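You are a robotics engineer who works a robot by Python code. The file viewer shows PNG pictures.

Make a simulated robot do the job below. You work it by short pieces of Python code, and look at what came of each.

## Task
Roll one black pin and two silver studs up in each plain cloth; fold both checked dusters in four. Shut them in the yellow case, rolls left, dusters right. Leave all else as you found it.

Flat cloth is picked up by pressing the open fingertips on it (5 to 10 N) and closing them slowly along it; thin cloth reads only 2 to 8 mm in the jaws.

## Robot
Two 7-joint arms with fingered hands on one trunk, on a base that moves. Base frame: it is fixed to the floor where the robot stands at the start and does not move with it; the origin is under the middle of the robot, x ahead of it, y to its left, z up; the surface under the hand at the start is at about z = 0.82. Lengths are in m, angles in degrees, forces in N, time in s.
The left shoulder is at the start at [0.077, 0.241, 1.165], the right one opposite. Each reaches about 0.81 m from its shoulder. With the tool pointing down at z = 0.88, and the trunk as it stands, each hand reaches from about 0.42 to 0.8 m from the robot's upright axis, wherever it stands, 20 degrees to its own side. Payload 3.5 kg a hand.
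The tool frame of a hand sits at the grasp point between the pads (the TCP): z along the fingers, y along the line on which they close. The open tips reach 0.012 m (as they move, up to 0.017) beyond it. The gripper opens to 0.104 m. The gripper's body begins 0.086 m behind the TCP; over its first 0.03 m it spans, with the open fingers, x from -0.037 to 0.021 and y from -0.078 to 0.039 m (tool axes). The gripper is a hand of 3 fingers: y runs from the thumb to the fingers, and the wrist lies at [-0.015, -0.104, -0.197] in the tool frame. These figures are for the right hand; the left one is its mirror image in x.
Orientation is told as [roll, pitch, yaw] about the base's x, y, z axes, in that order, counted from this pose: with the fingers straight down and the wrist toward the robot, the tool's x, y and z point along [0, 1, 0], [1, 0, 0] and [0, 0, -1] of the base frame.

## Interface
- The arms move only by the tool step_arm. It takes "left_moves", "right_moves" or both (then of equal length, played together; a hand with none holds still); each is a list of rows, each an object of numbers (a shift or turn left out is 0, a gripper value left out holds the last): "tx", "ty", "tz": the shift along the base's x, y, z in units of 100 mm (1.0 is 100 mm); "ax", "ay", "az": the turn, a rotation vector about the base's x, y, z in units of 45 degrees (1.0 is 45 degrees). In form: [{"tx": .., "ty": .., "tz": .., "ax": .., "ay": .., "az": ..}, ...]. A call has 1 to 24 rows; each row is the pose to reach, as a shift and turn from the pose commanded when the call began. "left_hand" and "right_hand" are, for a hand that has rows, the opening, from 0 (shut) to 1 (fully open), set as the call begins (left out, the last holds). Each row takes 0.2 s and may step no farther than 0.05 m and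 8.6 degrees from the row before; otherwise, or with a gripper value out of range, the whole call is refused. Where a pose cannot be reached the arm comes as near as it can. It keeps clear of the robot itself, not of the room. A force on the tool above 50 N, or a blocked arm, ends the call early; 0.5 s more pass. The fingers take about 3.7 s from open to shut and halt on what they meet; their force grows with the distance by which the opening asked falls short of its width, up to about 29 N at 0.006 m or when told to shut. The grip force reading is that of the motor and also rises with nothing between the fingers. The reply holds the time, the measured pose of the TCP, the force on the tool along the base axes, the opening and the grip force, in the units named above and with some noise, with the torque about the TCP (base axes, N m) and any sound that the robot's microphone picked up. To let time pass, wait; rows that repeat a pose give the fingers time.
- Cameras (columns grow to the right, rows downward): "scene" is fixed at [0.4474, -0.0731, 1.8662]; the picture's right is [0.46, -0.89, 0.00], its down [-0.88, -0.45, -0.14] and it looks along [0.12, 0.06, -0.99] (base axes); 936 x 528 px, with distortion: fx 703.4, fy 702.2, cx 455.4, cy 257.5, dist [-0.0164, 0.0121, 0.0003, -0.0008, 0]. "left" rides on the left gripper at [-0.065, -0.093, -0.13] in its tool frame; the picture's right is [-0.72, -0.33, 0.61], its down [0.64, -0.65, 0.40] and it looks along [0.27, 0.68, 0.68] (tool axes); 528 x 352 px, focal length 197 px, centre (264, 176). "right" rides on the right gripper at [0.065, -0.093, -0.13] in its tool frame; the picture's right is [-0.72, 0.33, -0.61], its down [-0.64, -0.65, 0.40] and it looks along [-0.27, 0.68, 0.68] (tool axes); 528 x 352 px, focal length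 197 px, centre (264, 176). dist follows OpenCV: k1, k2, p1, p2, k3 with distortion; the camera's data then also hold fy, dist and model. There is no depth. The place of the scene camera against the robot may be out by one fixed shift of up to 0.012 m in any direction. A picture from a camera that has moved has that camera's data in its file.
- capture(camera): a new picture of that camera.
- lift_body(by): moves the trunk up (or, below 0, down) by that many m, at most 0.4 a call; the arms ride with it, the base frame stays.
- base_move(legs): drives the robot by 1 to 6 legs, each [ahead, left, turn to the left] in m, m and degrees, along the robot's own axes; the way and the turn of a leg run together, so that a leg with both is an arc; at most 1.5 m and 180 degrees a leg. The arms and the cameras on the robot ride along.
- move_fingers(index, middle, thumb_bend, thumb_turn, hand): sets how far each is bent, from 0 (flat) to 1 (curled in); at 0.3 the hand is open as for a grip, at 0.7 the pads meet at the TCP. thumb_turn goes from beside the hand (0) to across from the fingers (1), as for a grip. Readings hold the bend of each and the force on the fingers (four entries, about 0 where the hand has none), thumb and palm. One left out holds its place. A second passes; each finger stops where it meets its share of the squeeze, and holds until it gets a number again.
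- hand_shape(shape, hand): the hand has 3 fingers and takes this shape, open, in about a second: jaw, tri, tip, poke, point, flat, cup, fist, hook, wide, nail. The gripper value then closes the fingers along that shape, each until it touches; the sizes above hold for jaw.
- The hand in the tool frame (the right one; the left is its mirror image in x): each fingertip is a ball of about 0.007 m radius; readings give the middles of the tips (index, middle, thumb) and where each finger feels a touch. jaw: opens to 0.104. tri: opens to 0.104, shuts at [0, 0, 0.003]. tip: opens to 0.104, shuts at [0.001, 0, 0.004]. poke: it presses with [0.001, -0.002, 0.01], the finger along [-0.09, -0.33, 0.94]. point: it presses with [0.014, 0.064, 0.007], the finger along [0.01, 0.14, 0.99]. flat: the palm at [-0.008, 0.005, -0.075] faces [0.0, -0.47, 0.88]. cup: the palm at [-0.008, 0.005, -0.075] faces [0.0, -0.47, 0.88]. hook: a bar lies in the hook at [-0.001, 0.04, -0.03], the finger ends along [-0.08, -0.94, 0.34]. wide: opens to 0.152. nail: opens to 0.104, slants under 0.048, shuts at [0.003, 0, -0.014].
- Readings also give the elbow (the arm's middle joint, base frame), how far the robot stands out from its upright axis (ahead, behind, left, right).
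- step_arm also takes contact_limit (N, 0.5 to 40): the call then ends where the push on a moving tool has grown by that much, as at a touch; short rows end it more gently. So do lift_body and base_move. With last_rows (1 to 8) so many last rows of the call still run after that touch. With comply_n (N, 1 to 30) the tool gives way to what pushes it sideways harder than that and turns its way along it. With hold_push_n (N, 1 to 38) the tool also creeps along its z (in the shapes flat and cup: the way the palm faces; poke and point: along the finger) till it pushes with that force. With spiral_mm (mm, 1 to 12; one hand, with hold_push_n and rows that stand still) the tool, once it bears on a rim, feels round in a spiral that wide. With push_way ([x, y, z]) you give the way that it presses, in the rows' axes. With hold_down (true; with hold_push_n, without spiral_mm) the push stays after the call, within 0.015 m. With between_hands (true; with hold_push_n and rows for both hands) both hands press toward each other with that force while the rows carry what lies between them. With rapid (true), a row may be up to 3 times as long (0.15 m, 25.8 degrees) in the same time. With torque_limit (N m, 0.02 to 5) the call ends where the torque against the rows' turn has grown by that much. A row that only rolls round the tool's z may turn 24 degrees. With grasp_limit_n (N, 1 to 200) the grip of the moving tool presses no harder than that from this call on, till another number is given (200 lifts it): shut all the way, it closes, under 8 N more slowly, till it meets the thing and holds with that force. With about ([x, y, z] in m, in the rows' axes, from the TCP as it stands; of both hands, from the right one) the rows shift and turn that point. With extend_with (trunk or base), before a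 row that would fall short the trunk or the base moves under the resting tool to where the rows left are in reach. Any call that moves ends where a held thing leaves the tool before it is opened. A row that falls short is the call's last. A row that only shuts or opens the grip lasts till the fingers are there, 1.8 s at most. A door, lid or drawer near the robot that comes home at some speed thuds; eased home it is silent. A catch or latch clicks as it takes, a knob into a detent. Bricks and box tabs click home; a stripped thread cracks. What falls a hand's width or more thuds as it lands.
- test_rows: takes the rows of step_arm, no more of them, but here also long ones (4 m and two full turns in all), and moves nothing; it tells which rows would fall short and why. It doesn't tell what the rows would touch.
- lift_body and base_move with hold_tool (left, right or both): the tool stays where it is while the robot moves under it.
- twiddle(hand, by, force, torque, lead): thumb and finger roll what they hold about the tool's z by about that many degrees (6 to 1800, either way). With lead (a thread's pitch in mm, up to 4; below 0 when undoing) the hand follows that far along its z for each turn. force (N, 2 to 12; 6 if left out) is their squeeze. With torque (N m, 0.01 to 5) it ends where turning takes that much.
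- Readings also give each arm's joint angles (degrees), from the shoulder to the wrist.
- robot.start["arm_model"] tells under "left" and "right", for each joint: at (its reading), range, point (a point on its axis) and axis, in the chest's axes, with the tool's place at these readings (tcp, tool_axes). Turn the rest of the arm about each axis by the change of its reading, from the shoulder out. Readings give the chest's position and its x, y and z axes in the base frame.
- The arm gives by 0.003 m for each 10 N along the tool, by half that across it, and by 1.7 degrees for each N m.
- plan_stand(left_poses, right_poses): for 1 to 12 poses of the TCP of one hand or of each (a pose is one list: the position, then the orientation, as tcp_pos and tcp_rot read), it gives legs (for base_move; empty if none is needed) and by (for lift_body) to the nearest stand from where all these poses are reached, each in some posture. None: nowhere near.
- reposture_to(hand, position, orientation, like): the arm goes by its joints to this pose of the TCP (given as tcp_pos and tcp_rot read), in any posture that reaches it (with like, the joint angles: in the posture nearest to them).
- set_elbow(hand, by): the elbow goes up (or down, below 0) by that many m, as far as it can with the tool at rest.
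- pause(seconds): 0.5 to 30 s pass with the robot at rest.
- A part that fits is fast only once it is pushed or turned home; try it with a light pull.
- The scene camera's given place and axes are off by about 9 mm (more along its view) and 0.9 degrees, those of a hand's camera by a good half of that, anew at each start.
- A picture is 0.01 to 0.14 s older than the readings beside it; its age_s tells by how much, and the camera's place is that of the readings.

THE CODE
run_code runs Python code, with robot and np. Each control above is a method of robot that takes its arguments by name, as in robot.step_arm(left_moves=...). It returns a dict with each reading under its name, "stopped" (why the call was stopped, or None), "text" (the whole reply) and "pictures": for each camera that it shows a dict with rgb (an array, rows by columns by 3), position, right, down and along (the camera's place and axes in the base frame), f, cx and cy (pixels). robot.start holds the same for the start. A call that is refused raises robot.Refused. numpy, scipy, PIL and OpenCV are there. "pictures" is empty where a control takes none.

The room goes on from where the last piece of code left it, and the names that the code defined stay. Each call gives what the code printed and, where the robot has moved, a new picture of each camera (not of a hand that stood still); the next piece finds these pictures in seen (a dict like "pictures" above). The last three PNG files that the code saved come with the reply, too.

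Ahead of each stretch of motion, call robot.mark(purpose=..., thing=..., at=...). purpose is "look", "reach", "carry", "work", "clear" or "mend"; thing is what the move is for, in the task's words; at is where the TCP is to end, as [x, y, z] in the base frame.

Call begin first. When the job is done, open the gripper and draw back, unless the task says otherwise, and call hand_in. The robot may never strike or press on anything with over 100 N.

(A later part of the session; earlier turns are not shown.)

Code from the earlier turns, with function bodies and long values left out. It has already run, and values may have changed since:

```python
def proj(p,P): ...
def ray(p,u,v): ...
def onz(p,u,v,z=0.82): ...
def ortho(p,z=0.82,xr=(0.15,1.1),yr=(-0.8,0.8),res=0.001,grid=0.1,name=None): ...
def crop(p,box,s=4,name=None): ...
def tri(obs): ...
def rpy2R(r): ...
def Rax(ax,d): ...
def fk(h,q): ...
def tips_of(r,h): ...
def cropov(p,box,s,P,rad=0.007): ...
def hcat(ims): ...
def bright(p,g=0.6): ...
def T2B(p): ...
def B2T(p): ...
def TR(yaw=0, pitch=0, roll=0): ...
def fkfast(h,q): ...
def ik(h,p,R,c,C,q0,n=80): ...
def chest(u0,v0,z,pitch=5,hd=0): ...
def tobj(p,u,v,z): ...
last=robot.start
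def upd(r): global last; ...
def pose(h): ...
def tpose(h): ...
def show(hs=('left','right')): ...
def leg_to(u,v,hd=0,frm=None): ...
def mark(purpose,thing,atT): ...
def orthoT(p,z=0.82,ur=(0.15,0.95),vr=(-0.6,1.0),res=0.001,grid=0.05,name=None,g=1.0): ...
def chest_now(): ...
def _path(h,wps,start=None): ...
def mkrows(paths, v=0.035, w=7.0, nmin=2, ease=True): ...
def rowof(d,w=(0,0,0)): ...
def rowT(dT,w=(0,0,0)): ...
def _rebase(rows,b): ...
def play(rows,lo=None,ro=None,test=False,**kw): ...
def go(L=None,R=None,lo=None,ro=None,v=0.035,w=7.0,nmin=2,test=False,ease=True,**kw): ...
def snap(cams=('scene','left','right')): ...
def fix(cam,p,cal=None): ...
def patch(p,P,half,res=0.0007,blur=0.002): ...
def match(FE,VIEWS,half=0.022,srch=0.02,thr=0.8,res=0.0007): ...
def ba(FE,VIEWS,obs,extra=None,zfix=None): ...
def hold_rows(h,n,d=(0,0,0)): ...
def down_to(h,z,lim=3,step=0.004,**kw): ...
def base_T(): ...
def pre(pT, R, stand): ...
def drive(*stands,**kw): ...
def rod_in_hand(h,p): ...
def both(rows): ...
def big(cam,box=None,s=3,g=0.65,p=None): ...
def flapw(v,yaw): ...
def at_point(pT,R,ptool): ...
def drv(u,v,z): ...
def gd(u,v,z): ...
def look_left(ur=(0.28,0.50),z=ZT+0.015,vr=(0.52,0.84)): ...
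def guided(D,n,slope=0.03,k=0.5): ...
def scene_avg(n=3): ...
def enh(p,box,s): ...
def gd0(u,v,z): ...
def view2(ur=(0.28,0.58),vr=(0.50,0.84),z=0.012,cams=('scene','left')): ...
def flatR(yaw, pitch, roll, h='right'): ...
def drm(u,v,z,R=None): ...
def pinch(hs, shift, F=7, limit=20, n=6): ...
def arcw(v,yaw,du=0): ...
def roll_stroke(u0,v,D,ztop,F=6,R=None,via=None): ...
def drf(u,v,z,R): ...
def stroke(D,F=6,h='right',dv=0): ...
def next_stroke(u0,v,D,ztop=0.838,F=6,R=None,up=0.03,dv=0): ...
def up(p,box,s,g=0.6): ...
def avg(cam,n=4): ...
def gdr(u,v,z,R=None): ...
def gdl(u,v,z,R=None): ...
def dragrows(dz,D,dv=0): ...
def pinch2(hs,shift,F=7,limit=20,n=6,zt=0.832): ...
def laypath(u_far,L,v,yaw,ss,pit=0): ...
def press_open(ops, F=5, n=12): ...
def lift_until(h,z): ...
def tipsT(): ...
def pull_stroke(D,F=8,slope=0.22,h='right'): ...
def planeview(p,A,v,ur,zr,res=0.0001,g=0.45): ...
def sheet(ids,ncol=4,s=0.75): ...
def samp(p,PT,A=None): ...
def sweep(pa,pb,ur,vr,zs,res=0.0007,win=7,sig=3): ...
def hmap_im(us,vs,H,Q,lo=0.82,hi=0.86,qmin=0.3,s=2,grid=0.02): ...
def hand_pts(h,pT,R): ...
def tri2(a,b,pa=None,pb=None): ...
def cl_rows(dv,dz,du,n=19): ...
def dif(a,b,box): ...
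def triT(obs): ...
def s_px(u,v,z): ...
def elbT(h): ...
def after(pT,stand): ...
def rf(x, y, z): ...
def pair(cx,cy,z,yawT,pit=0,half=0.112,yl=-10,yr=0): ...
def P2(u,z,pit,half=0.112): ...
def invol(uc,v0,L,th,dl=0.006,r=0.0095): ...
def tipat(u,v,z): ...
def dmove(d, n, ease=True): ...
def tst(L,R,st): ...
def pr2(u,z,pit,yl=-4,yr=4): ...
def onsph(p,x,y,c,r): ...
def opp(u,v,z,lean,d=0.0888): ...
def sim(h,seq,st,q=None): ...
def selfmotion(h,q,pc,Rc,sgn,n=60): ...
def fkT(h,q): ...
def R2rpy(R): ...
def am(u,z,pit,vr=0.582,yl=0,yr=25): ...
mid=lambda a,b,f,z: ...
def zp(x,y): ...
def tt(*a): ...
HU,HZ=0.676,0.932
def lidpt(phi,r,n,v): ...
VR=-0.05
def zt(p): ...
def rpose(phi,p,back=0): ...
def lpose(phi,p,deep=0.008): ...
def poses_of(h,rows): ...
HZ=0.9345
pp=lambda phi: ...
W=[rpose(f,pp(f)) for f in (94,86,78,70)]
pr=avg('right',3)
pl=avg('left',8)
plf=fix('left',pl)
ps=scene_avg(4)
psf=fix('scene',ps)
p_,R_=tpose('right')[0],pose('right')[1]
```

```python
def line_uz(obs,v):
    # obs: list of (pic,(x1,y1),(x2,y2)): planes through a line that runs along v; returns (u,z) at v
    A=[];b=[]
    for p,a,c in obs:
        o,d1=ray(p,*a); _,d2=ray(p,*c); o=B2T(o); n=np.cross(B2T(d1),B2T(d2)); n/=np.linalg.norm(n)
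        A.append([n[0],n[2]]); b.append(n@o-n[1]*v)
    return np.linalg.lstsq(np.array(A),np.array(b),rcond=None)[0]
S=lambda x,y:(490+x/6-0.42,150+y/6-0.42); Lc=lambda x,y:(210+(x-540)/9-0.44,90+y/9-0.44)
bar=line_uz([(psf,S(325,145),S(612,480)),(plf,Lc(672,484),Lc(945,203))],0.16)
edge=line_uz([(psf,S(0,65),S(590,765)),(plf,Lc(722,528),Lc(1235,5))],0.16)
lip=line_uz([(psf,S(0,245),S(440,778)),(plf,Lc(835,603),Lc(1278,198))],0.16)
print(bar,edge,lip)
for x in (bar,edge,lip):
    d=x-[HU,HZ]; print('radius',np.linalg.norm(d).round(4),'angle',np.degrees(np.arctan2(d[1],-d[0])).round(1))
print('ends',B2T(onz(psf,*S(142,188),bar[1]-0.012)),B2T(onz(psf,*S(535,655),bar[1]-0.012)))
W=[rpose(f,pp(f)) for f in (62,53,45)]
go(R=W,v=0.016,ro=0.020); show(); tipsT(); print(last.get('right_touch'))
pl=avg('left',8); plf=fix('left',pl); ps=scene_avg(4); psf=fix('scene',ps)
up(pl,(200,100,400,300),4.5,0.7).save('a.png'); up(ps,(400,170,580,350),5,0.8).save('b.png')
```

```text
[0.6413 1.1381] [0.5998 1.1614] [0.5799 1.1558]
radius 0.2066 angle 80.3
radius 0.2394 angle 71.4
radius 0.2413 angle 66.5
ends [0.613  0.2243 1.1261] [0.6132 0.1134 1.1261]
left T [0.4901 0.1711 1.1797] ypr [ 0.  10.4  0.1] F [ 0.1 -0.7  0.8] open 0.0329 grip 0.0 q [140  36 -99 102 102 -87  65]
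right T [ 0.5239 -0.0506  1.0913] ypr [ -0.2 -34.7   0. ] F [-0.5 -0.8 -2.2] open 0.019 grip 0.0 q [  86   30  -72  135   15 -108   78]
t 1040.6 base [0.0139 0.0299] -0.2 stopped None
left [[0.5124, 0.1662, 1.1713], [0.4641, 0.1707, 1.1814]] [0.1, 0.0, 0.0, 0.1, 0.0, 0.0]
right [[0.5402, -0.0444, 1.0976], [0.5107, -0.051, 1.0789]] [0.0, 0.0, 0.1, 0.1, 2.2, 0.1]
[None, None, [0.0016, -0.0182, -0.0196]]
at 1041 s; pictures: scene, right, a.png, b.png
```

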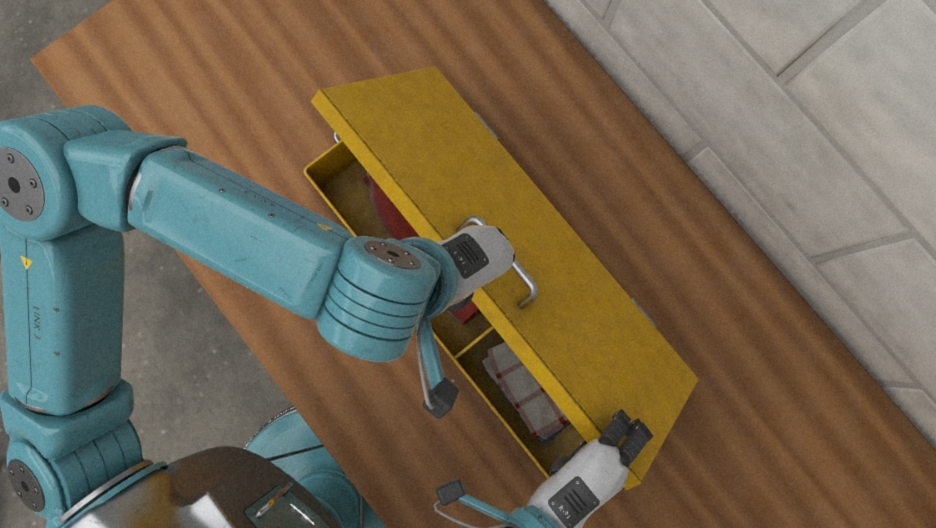

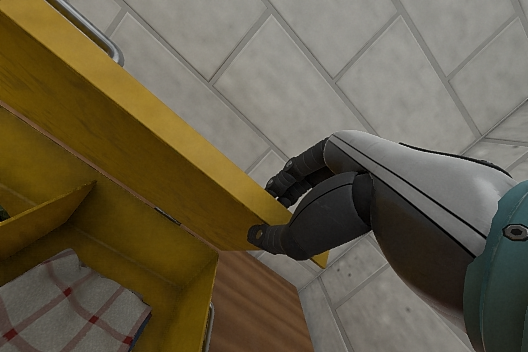

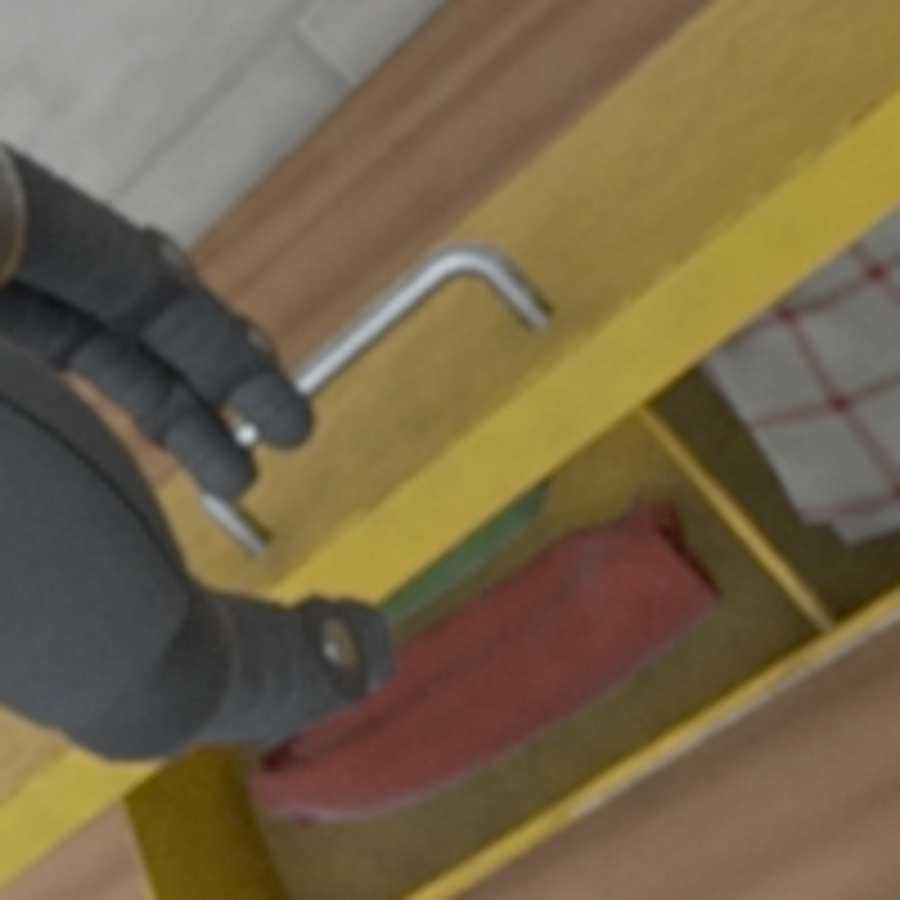

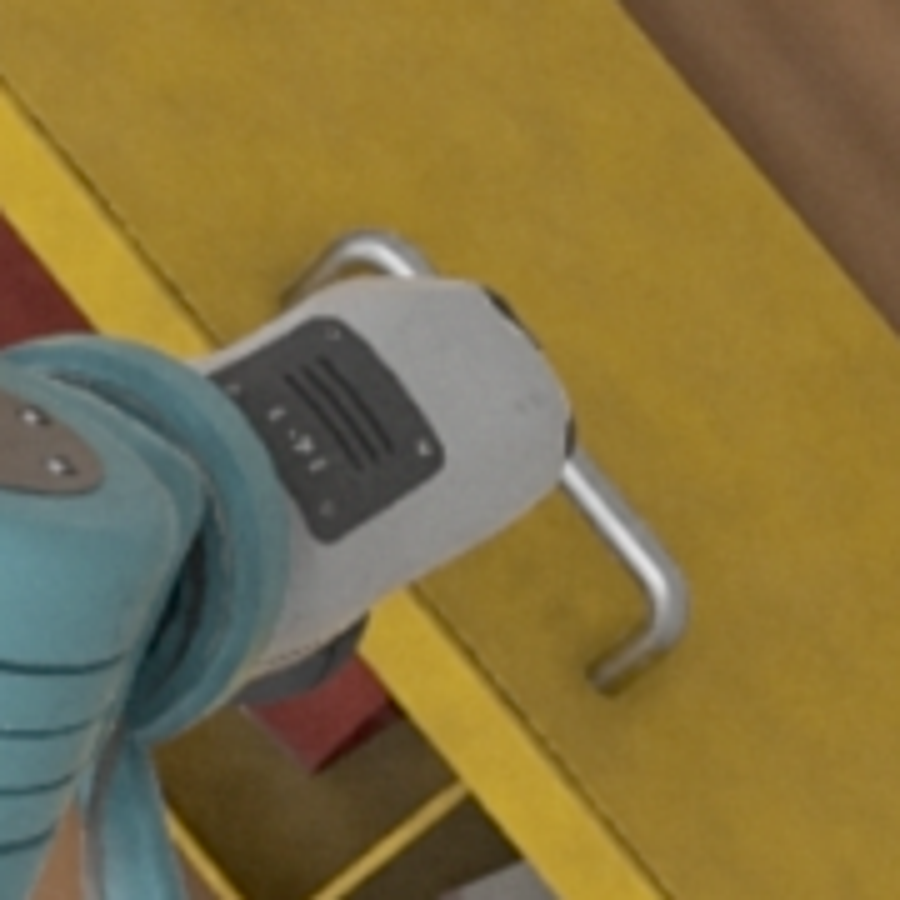

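```python
S=lambda x,y:(400+x/5-0.4,170+y/5-0.4); Lc=lambda x,y:(200+x/4.5-0.39,100+y/4.5-0.39)
bar=line_uz([(psf,S(412,268),S(655,568)),(plf,Lc(308,388),Lc(435,277))],0.16)
edge=line_uz([(psf,S(0,75),S(668,898)),(plf,Lc(290,578),Lc(898,88))],0.16)
print(bar,edge)
for x in (bar,edge):
    d=x-[HU,HZ]; print('radius',np.linalg.norm(d).round(4),'angle',np.degrees(np.arctan2(d[1],-d[0])).round(1))
print('right foot',triT([(psf,*S(605,682)),(plf,*Lc(542,320))]))
print('left foot',triT([(psf,*S(292,300)),(plf,*Lc(262,546))]))
```

```text
[0.5598 1.1021] [0.5154 1.1036]
radius 0.2039 angle 55.3
radius 0.2332 angle 46.5
right foot ([0.5366, 0.1151, 1.0856], [[-1.1, -1.0], [1.0, -1.0]])
left foot ([0.5361, 0.2257, 1.0878], [[-0.5, -0.0], [0.1, -0.4]])
at 1041 s; pictures: none, as the robot has not moved
```

```python
VH=0.168
BAR=np.array([0.5585,VH,1.1045])
G=(BAR+0.006*zt(15),TR(0,15))
mark('reach','lid of the yellow case (its handle)',G[0])
Lw=[((0.545,VH,1.165),TR(0,13)),(BAR-0.024*zt(15),TR(0,15))]
t=go(L=Lw+[G],test=True)
if 'every row is in reach' in t:
    go(L=Lw,lo=0.025,v=0.025); show(['left']); tipsT()
pl2=avg('left',8); plf2=fix('left',pl2)
up(pl2,(200,130,360,290),5.5,0.7).save('a.png')
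```

```text
6 rows: every row is in reach
left fingertips at the last pose, as now bent (base frame): [[0.595, -0.085, 1.089], [0.602, -0.069, 1.089], [0.555, -0.06, 1.102]]
left T [0.5651 0.1674 1.1277] ypr [-0.2 14.8 -0.3] F [-0.1  0.3  1.2] open 0.0257 grip 0.0 q [ 130   28 -103   85   99  -82   55]
t 1042.2 base [0.0139 0.0299] -0.2 stopped None
left [[0.5819, 0.1617, 1.1192], [0.5453, 0.1681, 1.1304]] [0.0, 0.0, 0.0, 0.0, 0.0, 0.0]
right [[0.5405, -0.0436, 1.098], [0.511, -0.0503, 1.0793]] [0.0, 0.1, 0.0, 0.0, 2.2, 0.1]
at 1042 s; pictures: scene, left, a.png
```

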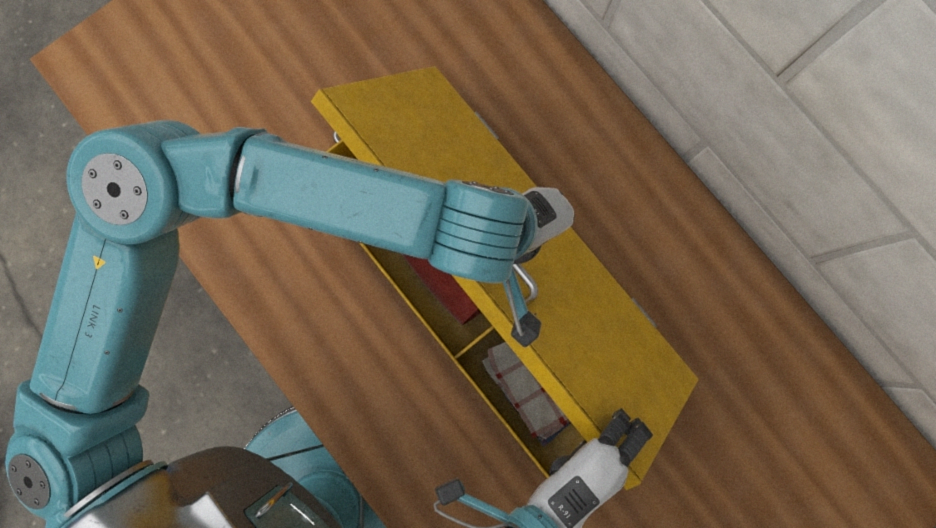

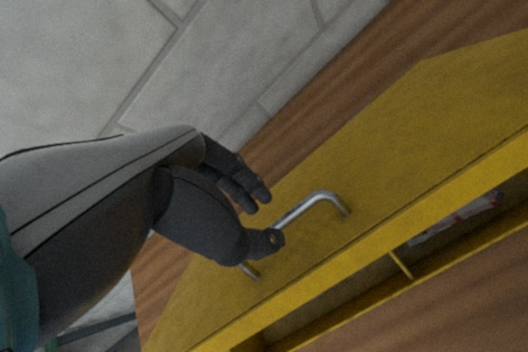

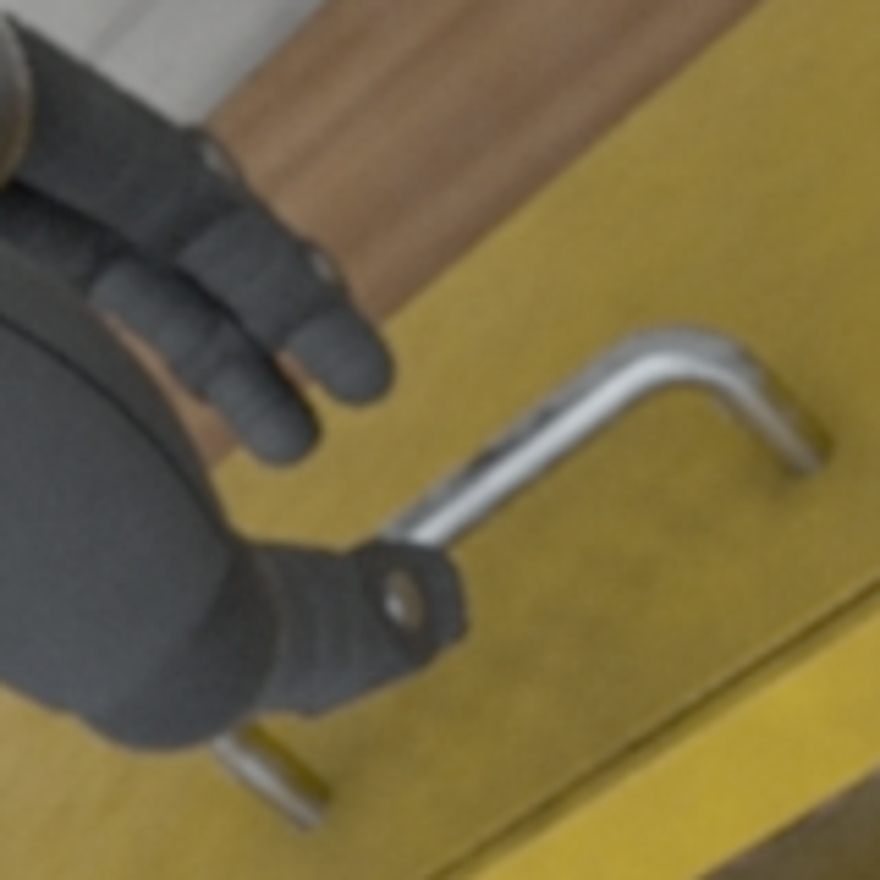

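```python
L2=lambda x,y:(200+x/5.5-0.41,130+y/5.5-0.41)
o_s=(psf,S(412,268),S(655,568)); o_1=(plf,Lc(308,388),Lc(435,277)); o_2=(plf2,L2(420,532),L2(620,368))
print(line_uz([o_s,o_2],0.16),line_uz([o_1,o_2],0.16),line_uz([o_s,o_1,o_2],0.16))
print('right foot',triT([(psf,*S(605,682)),(plf,*Lc(542,320)),(plf2,*L2(815,458))]))
print('left foot',triT([(psf,*S(292,300)),(plf,*Lc(262,546)),(plf2,*L2(316,812))]))
```

```text
[0.5587 1.1094] [0.5621 1.0985] [0.5603 1.1017]
right foot ([0.5363, 0.1151, 1.0863], [[-1.3, -0.9], [0.9, -1.0], [-0.2, -0.3]])
left foot ([0.5361, 0.2257, 1.0868], [[-0.5, 0.1], [0.4, -0.4], [-0.6, -0.1]])
at 1042 s; pictures: none, as the robot has not moved
```

```python
BAR=np.array([0.5598,VH,1.103]); G=(BAR+0.006*zt(15),TR(0,15))
go(L=[G],v=0.012); show(['left']); tipsT()
if max(last['left_finger forces'])<2:
    play({'left':[rowT((0,0,0))]*2},lo=0.0,grasp_limit_n=14); show(); tipsT(); print(last.get('left_touch'),last.get('right_touch'))
pl=avg('left',6); up(pl,(200,130,360,290),5.5,0.7).save('a.png')
```

```text
left T [0.5582 0.1681 1.0973] ypr [ 0.3 15.2  0.1] F [ 0.8 -0.3  1.1] open 0.0257 grip 0.0 q [ 128   30 -104   90   96  -80   59]
t 1043.7 base [0.0139 0.0299] -0.2 stopped None
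left [[0.575, 0.1625, 1.0887], [0.5385, 0.1686, 1.1002]] [0.1, 0.0, 0.0, 0.0, 0.0, 0.0]
right [[0.5404, -0.0436, 1.0979], [0.511, -0.0503, 1.0792]] [0.0, 0.0, 0.0, 0.0, 2.4, 0.1]
left T [0.5577 0.1692 1.0965] ypr [ 0.5 15.2  0.1] F [-0.4  0.9  1. ] open 0.0 grip 13.6 q [ 128   30 -104   90   96  -80   59]
right T [ 0.5243 -0.0491  1.0922] ypr [  0.  -34.7  -0. ] F [ 0.1 -1.  -0.5] open 0.0184 grip 0.0 q [  86   29  -71  135   15 -108   78]
t 1046.1 base [0.0139 0.03  ] -0.2 stopped None
left [[0.5588, 0.1607, 1.0924], [0.5498, 0.1681, 1.0967]] [11.7, 0.0, 0.0, 0.0, 12.4, 0.1]
right [[0.5405, -0.0429, 1.0985], [0.5111, -0.0496, 1.0798]] [0.1, 0.0, 0.0, 0.0, 0.0, 0.0]
[[-0.0078, 0.0019, -0.0059], None, [-0.0012, -0.0051, -0.006]] None
at 1046 s; pictures: scene, left, a.png
```

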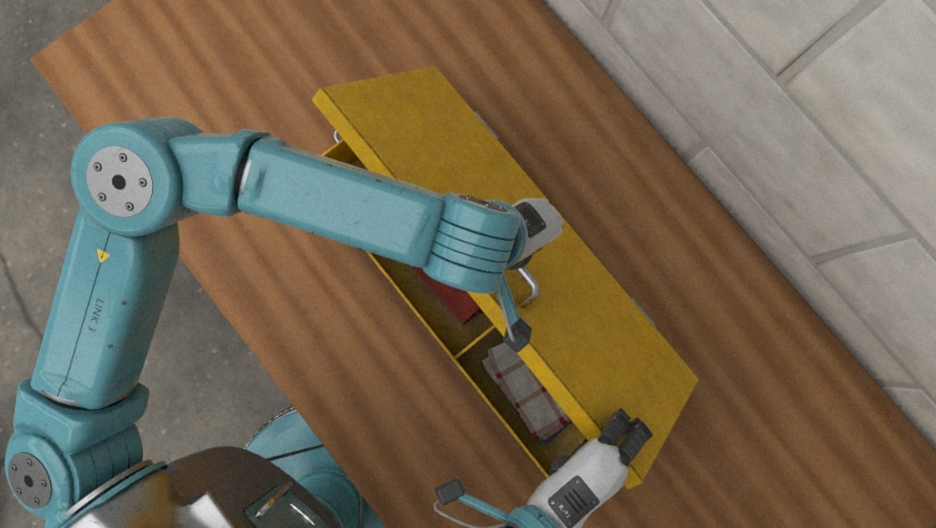

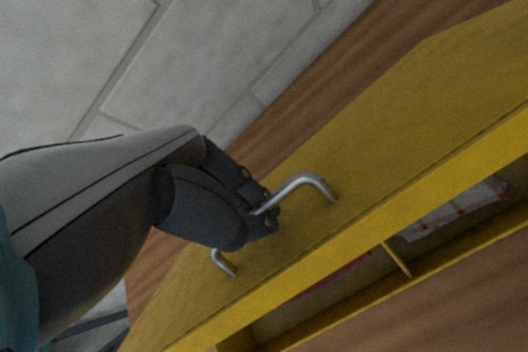

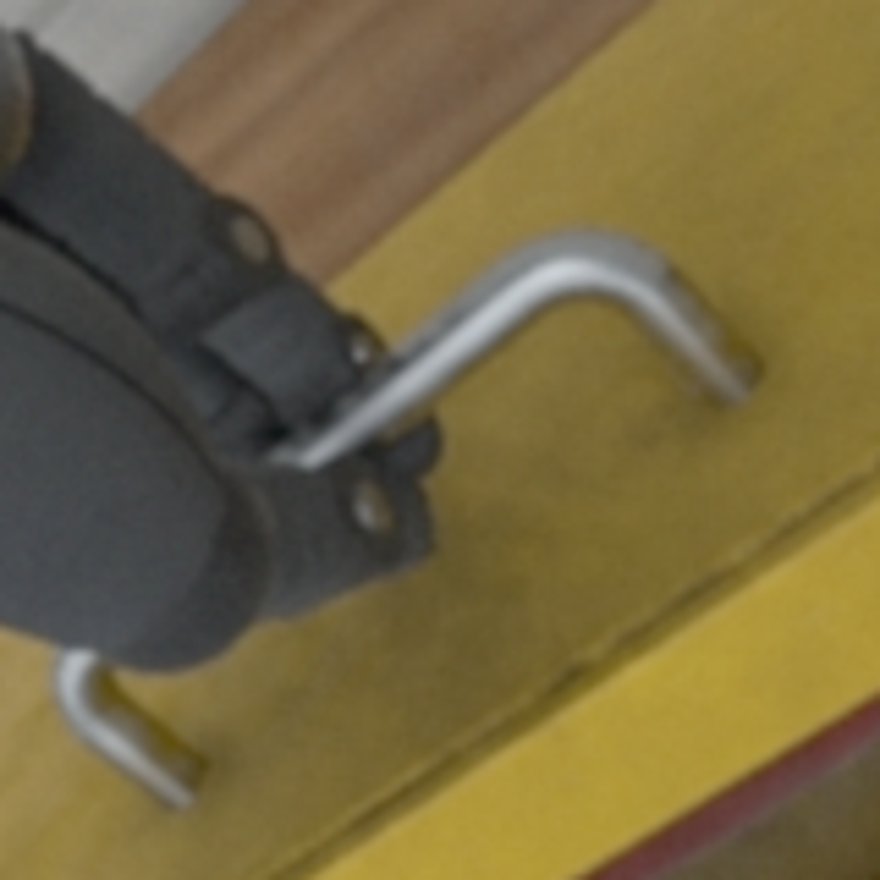

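```python
rout=[(lidpt(45,0.222,0.001,VR),TR(0,-34.5)),(lidpt(45,0.268,0.0,VR),TR(0,-30)),((0.47,-0.09,1.165),TR(10,-10))]
sim('right',rout,base_T())
t=go(R=rout,test=True)
if 'every row is in reach' in t:
    mark('clear','lid of the yellow case (its top edge)',rout[-1][0])
    play({'right':[rowT((0,0,0))]*2},ro=0.05); show(['right']); tipsT()
    if last['right_opening']>0.044:
        go(R=rout[1:],v=0.02); show(); tipsT(); print(elbT('right'),last.get('left_touch'))
```

```text
right [ 0.52  -0.05   1.092] err 0.0001 margin 8 elbow [ 0.362 -0.336  1.136]
   right [ 0.486 -0.05   1.124] err 0.0001 margin 6 elbow [ 0.359 -0.337  1.215]
   right [ 0.47  -0.09   1.165] err 0.0 margin 17 elbow [ 0.31  -0.394  1.256]
7 rows: every row is in reach
right fingertips at the last pose, as now bent (base frame): [[0.412, -0.271, 1.164], [0.408, -0.287, 1.164], [0.377, -0.268, 1.159]]
right T [ 0.5242 -0.0495  1.0921] ypr [  0.  -34.6  -0. ] F [ 0.2 -0.9 -0.7] open 0.0487 grip 0.1 q [  86   29  -71  135   15 -108   78]
t 1047.2 base [0.0139 0.0299] -0.2 stopped None
left [[0.5591, 0.1606, 1.0927], [0.5499, 0.168, 1.0967]] [12.0, 0.0, 0.0, 0.0, 12.5, 0.0]
right [[0.5516, -0.0435, 1.1065], [0.4983, -0.0496, 1.0711]] [0.1, 0.0, 0.0, 0.0, 0.0, 0.0]
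left T [0.5578 0.1693 1.0964] ypr [ 0.6 15.2  0.1] F [-0.9  2.   0.7] open 0.0 grip 14.0 q [ 128   30 -104   90   96  -80   59]
right T [ 0.4698 -0.09    1.1651] ypr [ 10.2 -10.2   0.1] F [ 0.   0.  -0.5] open 0.0487 grip 0.1 q [ 109   41  -62  127   71 -100   70]
t 1049.2 base [0.0139 0.0299] -0.2 stopped None
left [[0.559, 0.1607, 1.0927], [0.5499, 0.1681, 1.0966]] [11.9, 0.0, 0.0, 0.1, 12.8, 0.1]
right [[0.5007, -0.0792, 1.1673], [0.438, -0.0958, 1.1566]] [0.0, 0.0, 0.0, 0.0, 0.0, 0.0]
[ 0.328 -0.384  1.224] [[-0.008, 0.0004, -0.0058], None, [-0.0014, -0.0062, -0.006]]
at 1049 s; pictures: scene, right
```

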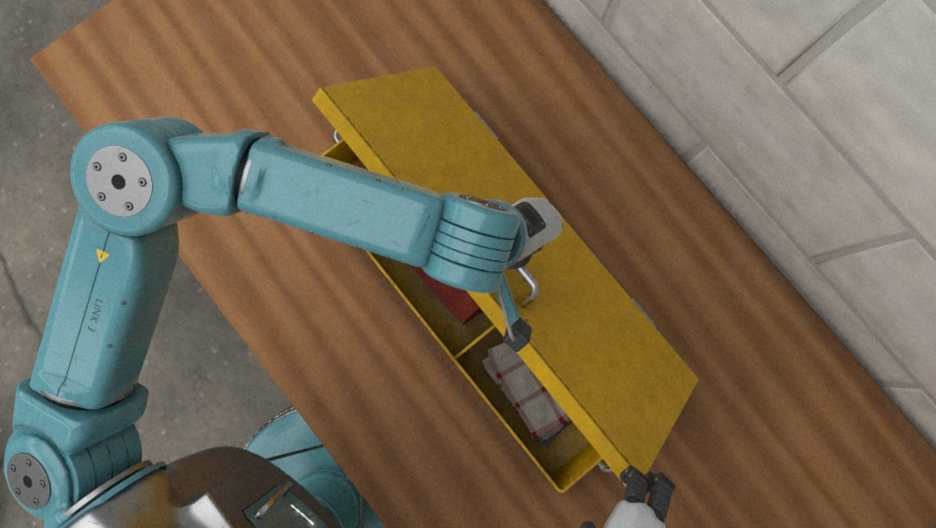

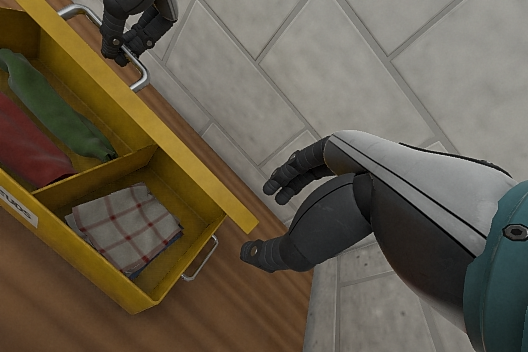

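```python
def yt(p): return np.array([np.cos(np.radians(p)),0,-np.sin(np.radians(p))])
pT=tpose('left')[0]; bar0=pT-0.0082*zt(15.2)-0.0022*yt(15.2)
d=bar0[[0,2]]-[HU,HZ]; RB=np.linalg.norm(d); A0=np.degrees(np.arctan2(d[1],-d[0])); print(bar0,RB,A0)
def hp(a):
    p=np.interp(a,[9,A0],[0,15.2]); b=np.array([HU-RB*np.cos(np.radians(a)),0.1685,HZ+RB*np.sin(np.radians(a))])
    return (b+0.0082*zt(p)+0.0022*yt(p),TR(0,p))
W=[hp(a) for a in (48,40,32,24,16)]
t=go(L=W+[hp(7)],test=True)
if 'every row is in reach' in t:
    mark('work','lid of the yellow case (ease it shut by its handle)',hp(9)[0])
    go(L=W,v=0.016); show(['left']); tipsT(); print(last.get('left_touch'))
pr=avg('right',4); up(pr,(0,0,300,352),3,0.7).save('a.png')
```

```text
[0.5578 0.1693 1.1049] 0.20735849106340504 55.25702104237188
7 rows: every row is in reach
left fingertips at the last pose, as now bent (base frame): [[0.498, -0.046, 0.948], [0.506, -0.027, 0.951], [0.492, -0.034, 0.95]]
left T [0.4772 0.1679 0.9828] ypr [-0.2  2.4  0.3] F [-3.1 -0.2  0.7] open 0.0 grip 14.1 q [ 125   39 -114  128   65  -72   95]
t 1051.7 base [0.0139 0.0299] -0.2 stopped None
left [[0.4779, 0.1622, 0.9802], [0.4692, 0.1681, 0.9801]] [1.0, 0.0, 0.0, 0.0, 14.0, 0.0]
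right [[0.5008, -0.0795, 1.1669], [0.4381, -0.096, 1.1562]] [0.0, 0.0, 0.0, 0.1, 0.0, 0.1]
[[-0.0055, 0.0017, -0.011], None, [-0.0012, -0.005, -0.0036]]
at 1052 s; pictures: scene, left, a.png
```

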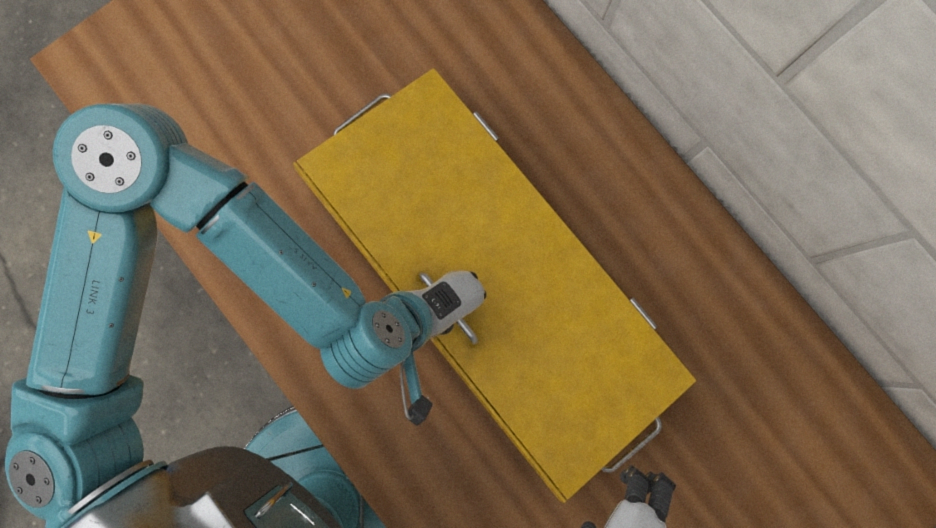

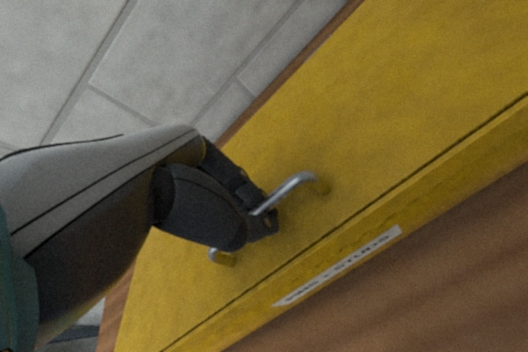

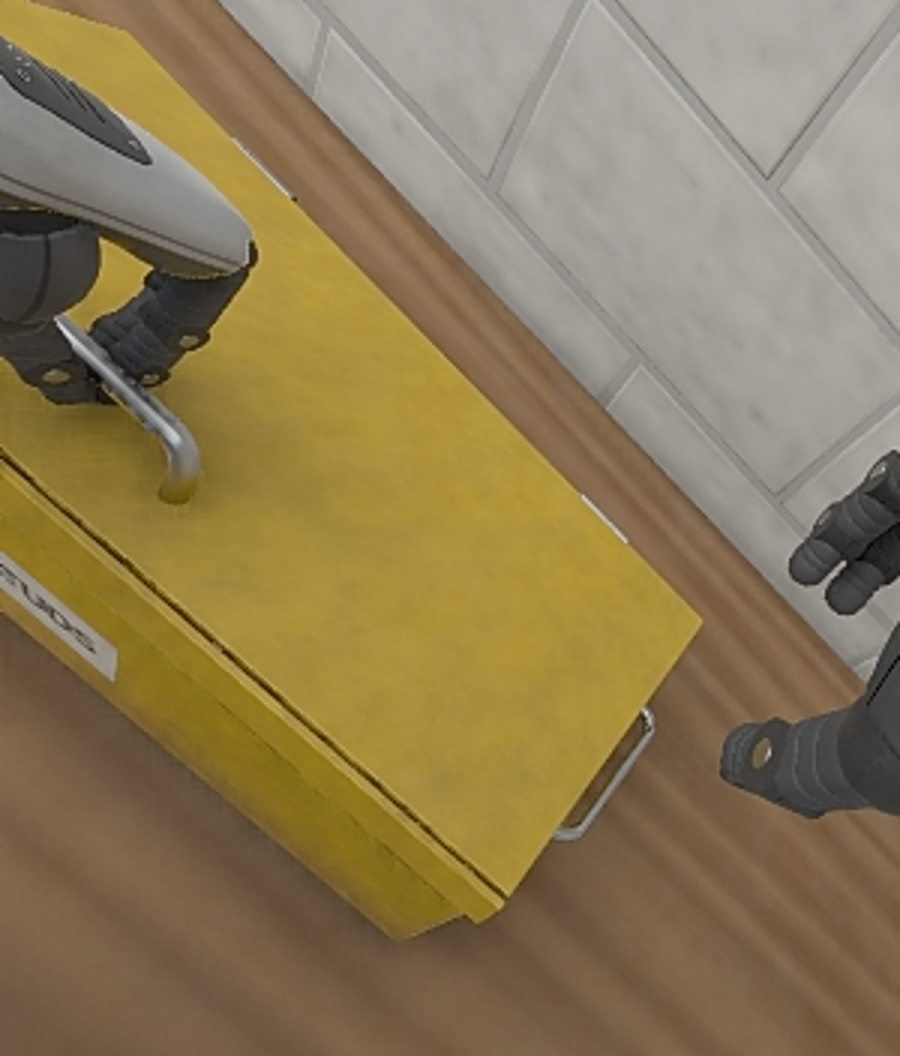

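```python
RB+=0.0012
W=[hp(a) for a in (13,10,7,4.5)]
r=go(L=W,v=0.004,ease=False,contact_limit=6); show(['left']); tipsT(); print(last.get('left_touch')); print([l for l in r['text'].split('\n') if 'sound' in l.lower() or 'click' in l.lower() or 'thud' in l.lower()])
pr=avg('right',4); up(pr,(0,60,300,352),3.3,0.7).save('a.png')
```

```text
STOPPED: stopped in row 11 (left hand): the force on the tool changed by as much as was asked; the commanded pose now lies on the row's line, as far along as the tool got
left T [0.472  0.168  0.9464] ypr [-0.2 -0.3 -0. ] F [-0.6 -0.9  1.4] open 0.0 grip 14.1 q [ 119   39 -117  132   53  -73  102]
t 1054.7 base [0.0139 0.0299] -0.2 stopped stopped in row 11 (left hand): the force on the tool changed by as much as was asked; the commanded pose now lies on the row's line, as far along as the tool got
left [[0.4731, 0.1606, 0.9415], [0.4658, 0.1692, 0.9444]] [6.1, 0.0, 0.1, 0.1, 4.3, 0.0]
right [[0.501, -0.0796, 1.1668], [0.4383, -0.096, 1.1561]] [0.1, 0.0, 0.0, 0.1, 0.0, 0.0]
[[-0.008, 0.0015, -0.0164], None, [-0.0001, -0.0086, -0.0176]]
['heard: thud']
at 1055 s; pictures: scene, left, a.png
```

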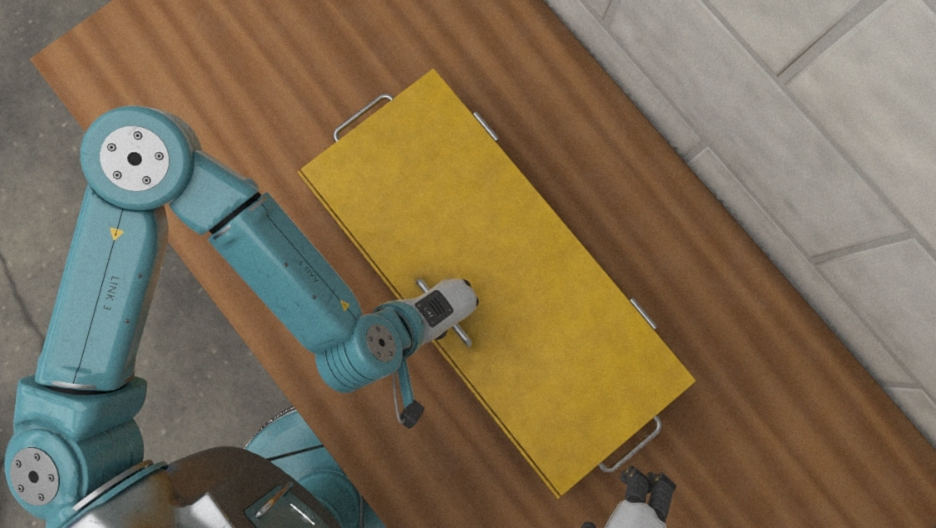

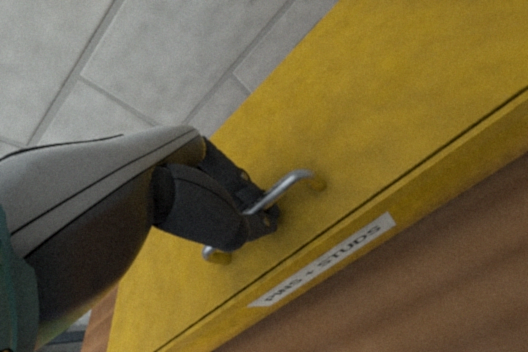

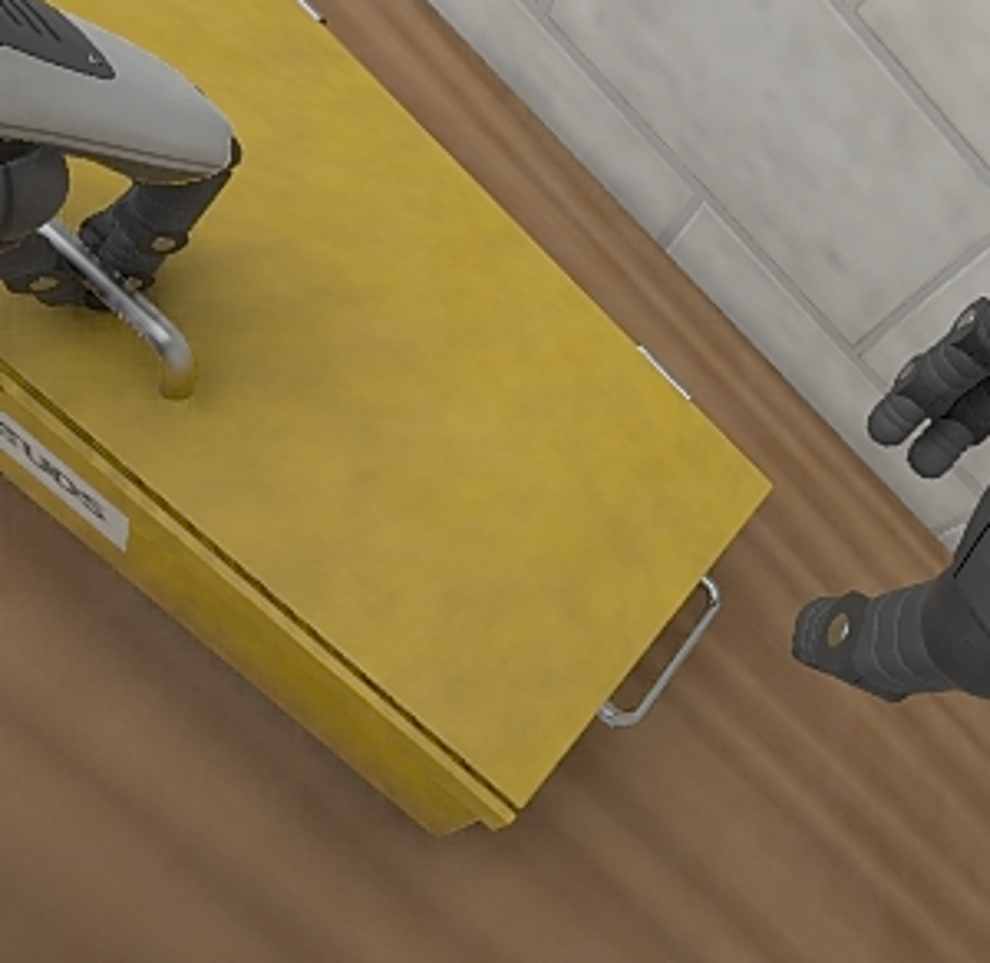

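```python
print(r['text'][:600])
pr=avg('right',8); prf=fix('right',pr); ps=scene_avg(8); psf=fix('scene',ps); pl=avg('left',6); plf=fix('left',pl)
hcat([up(pr,(120,280,180,330),12,0.7),up(pr,(200,185,250,235),12,0.7)]).save('a.png')
hcat([up(ps,(535,470,585,520),12,0.7),up(ps,(670,355,720,405),12,0.7)]).save('b.png')
```

```text
clock: 1054.7
left_tcp_pos: [0.4997, -0.0359, 0.9464]
left_tcp_rot: [0.0, -0.3, -23.9]
left_contact_force: [-0.9, -0.6, 1.4]
left_wrist_torque: [0.17, 0.11, 0.06]
left_opening: 0.0
left_grip_force: 14.1
left_shape: jaw
left_bend: [0.7, 0.72, 0.69, 1.0]
left_finger forces: [6.1, 0.0, 0.1, 0.1, 4.3, 0.0]
left_fingertips: [[-0.0074, 0.0011, 0.0049], [0.0107, 0.001, 0.0021], [0.0012, -0.0062, 0.002]]
left_touch: [[-0.008, 0.0015, -0.0164], -, [-0.0001, -0.0086, -0.0176]]
left_joint angles: [119.1, 38.9, -117.1, 131.6, 53.1, -72.8, 101.9]
left_elbow: [0.483, 0.273, 1.24]
right_tcp_pos: [0.3941, -0.
at 1055 s; pictures: a.png, b.png
```

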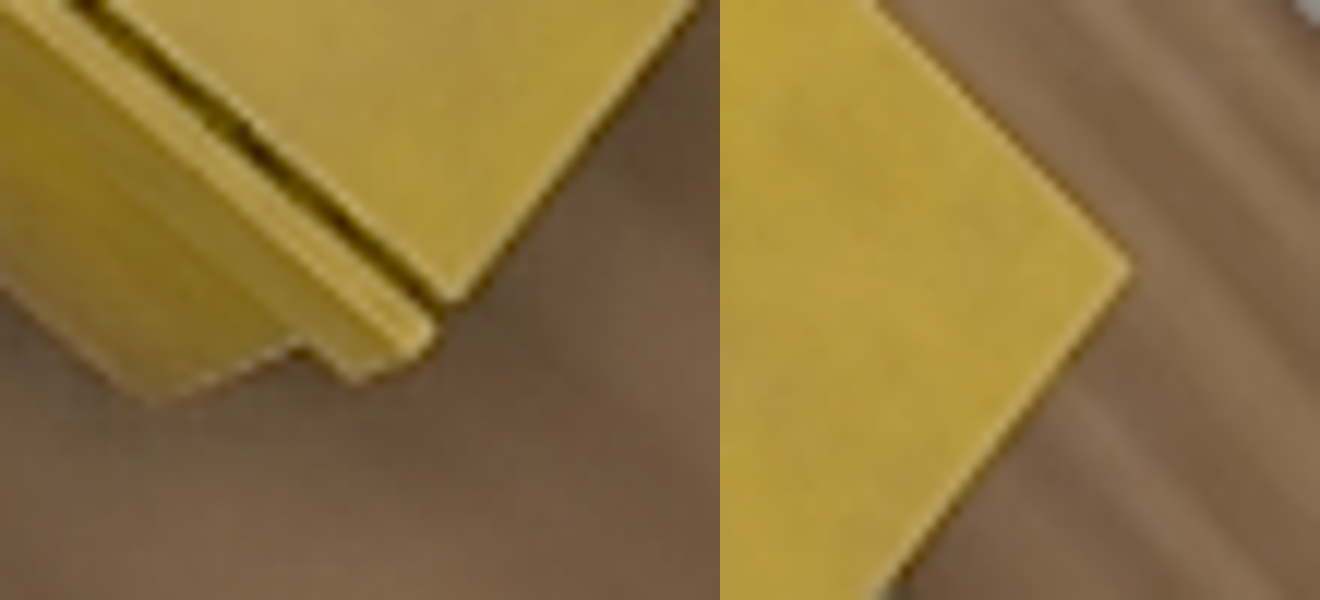

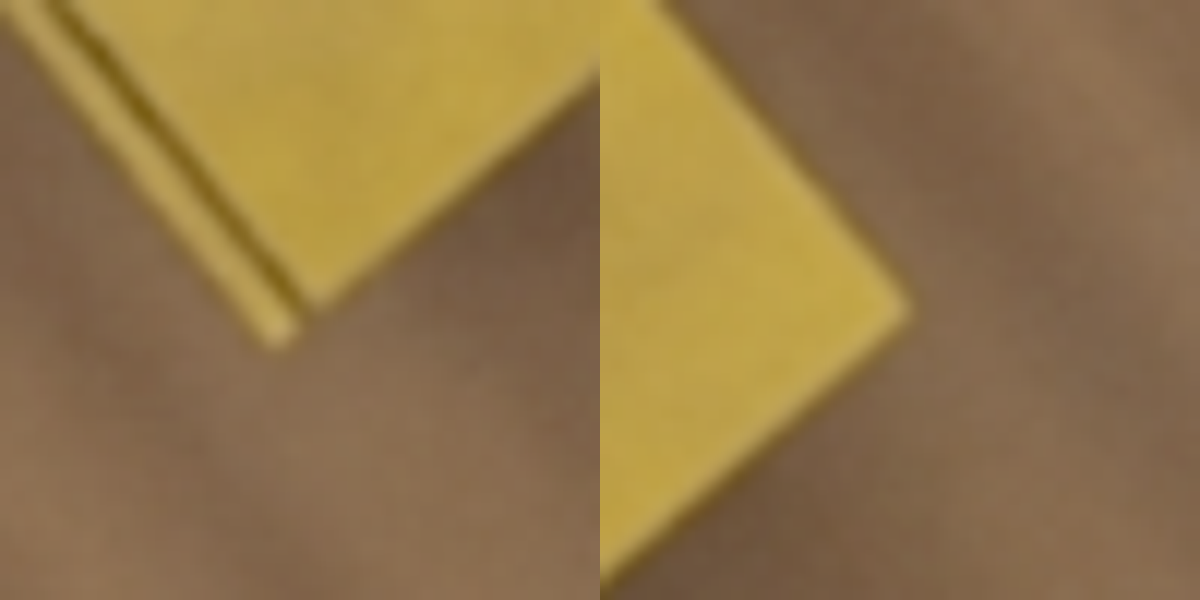

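```python
k=0.46
print('front right',triT([(prf,120+455/12-k,280+305/12-k),(psf,535+320/12-k,470+312/12-k)]))
print('rear right',triT([(prf,200+(1135-720)/12-k,185+268/12-k),(psf,670+(912-600)/12-k,355+312/12-k)]))
print('lip lower corner',B2T(onz(prf,120+355/12-k,280+385/12-k,0.912)),'base corner',B2T(onz(prf,120+155/12-k,280+405/12-k,0.8205)))
print('scene at z=.932: FR',B2T(onz(psf,535+320/12-k,470+312/12-k,0.932)),'RR',B2T(onz(psf,670+312/12-k,355+312/12-k,0.932)))
```

```text
front right ([0.4404, -0.1077, 0.9379], [[0.1, 0.0], [-0.0, 0.0]])
rear right ([0.6723, -0.1067, 0.938], [[0.1, 0.1], [-0.1, -0.2]])
lip lower corner [ 0.4358 -0.109   0.912 ] base corner [ 0.4427 -0.1047  0.8205]
scene at z=.932: FR [ 0.4404 -0.1091  0.932 ] RR [ 0.6739 -0.1084  0.932 ]
at 1055 s; pictures: none, as the robot has not moved
```

```python
Lw=[((0.472,0.168,0.99),TR(0,1)),((0.462,0.20,1.07),TR(-3,5)),((0.45,0.27,1.14),TR(-8,8))]
t=go(L=Lw,test=True)
if 'every row is in reach' in t:
    mark('clear','yellow case (handle)',Lw[-1][0])
    play({'left':[rowT((0,0,z)) for z in (0,0,0.001,0.002,0.003,0.003)]},lo=0.05,grasp_limit_n=200); show(['left']); tipsT()
    if last['left_opening']>0.028:
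        r=go(L=Lw,lo=0.07,v=0.03); show(); print([l for l in r['text'].split('\n') if 'heard' in l.lower()])
pl=avg('left',4); pr=avg('right',4); ps=scene_avg(4)
hcat([up(pl,(0,0,528,352),1.6,0.7),up(pr,(0,0,528,352),1.6,0.7)]).save('a.png')
```

```text
9 rows: every row is in reach
left fingertips at the last pose, as now bent (base frame): [[0.517, 0.06, 1.136], [0.526, 0.075, 1.138], [0.516, 0.071, 1.139]]
left T [0.4724 0.1687 0.9492] ypr [-0.2 -0.3 -0. ] F [ 1.4 -1.1  0.3] open 0.0477 grip 0.0 q [ 119   39 -117  132   54  -73  101]
t 1057.3 base [0.0139 0.0299] -0.2 stopped None
left [[0.505, 0.1635, 0.9457], [0.4398, 0.1687, 0.946]] [0.0, 0.0, 0.1, 0.0, 0.0, 0.0]
right [[0.5011, -0.0795, 1.1668], [0.4384, -0.096, 1.1561]] [0.1, 0.0, 0.1, 0.0, 0.0, 0.0]
left T [0.4497 0.27   1.1402] ypr [-7.8  8.1 -0.2] F [ 0.  -0.9  1.1] open 0.0714 grip 0.1 q [ 141   60 -101  120   98  -84   53]
right T [ 0.4703 -0.0903  1.1646] ypr [ 10.1 -10.3   0.1] F [-0.6 -0.1 -0.9] open 0.0487 grip 0.2 q [ 109   41  -62  127   71 -100   70]
t 1060.0 base [0.0139 0.0299] -0.2 stopped None
[]
at 1060 s; pictures: scene, left, a.png
```

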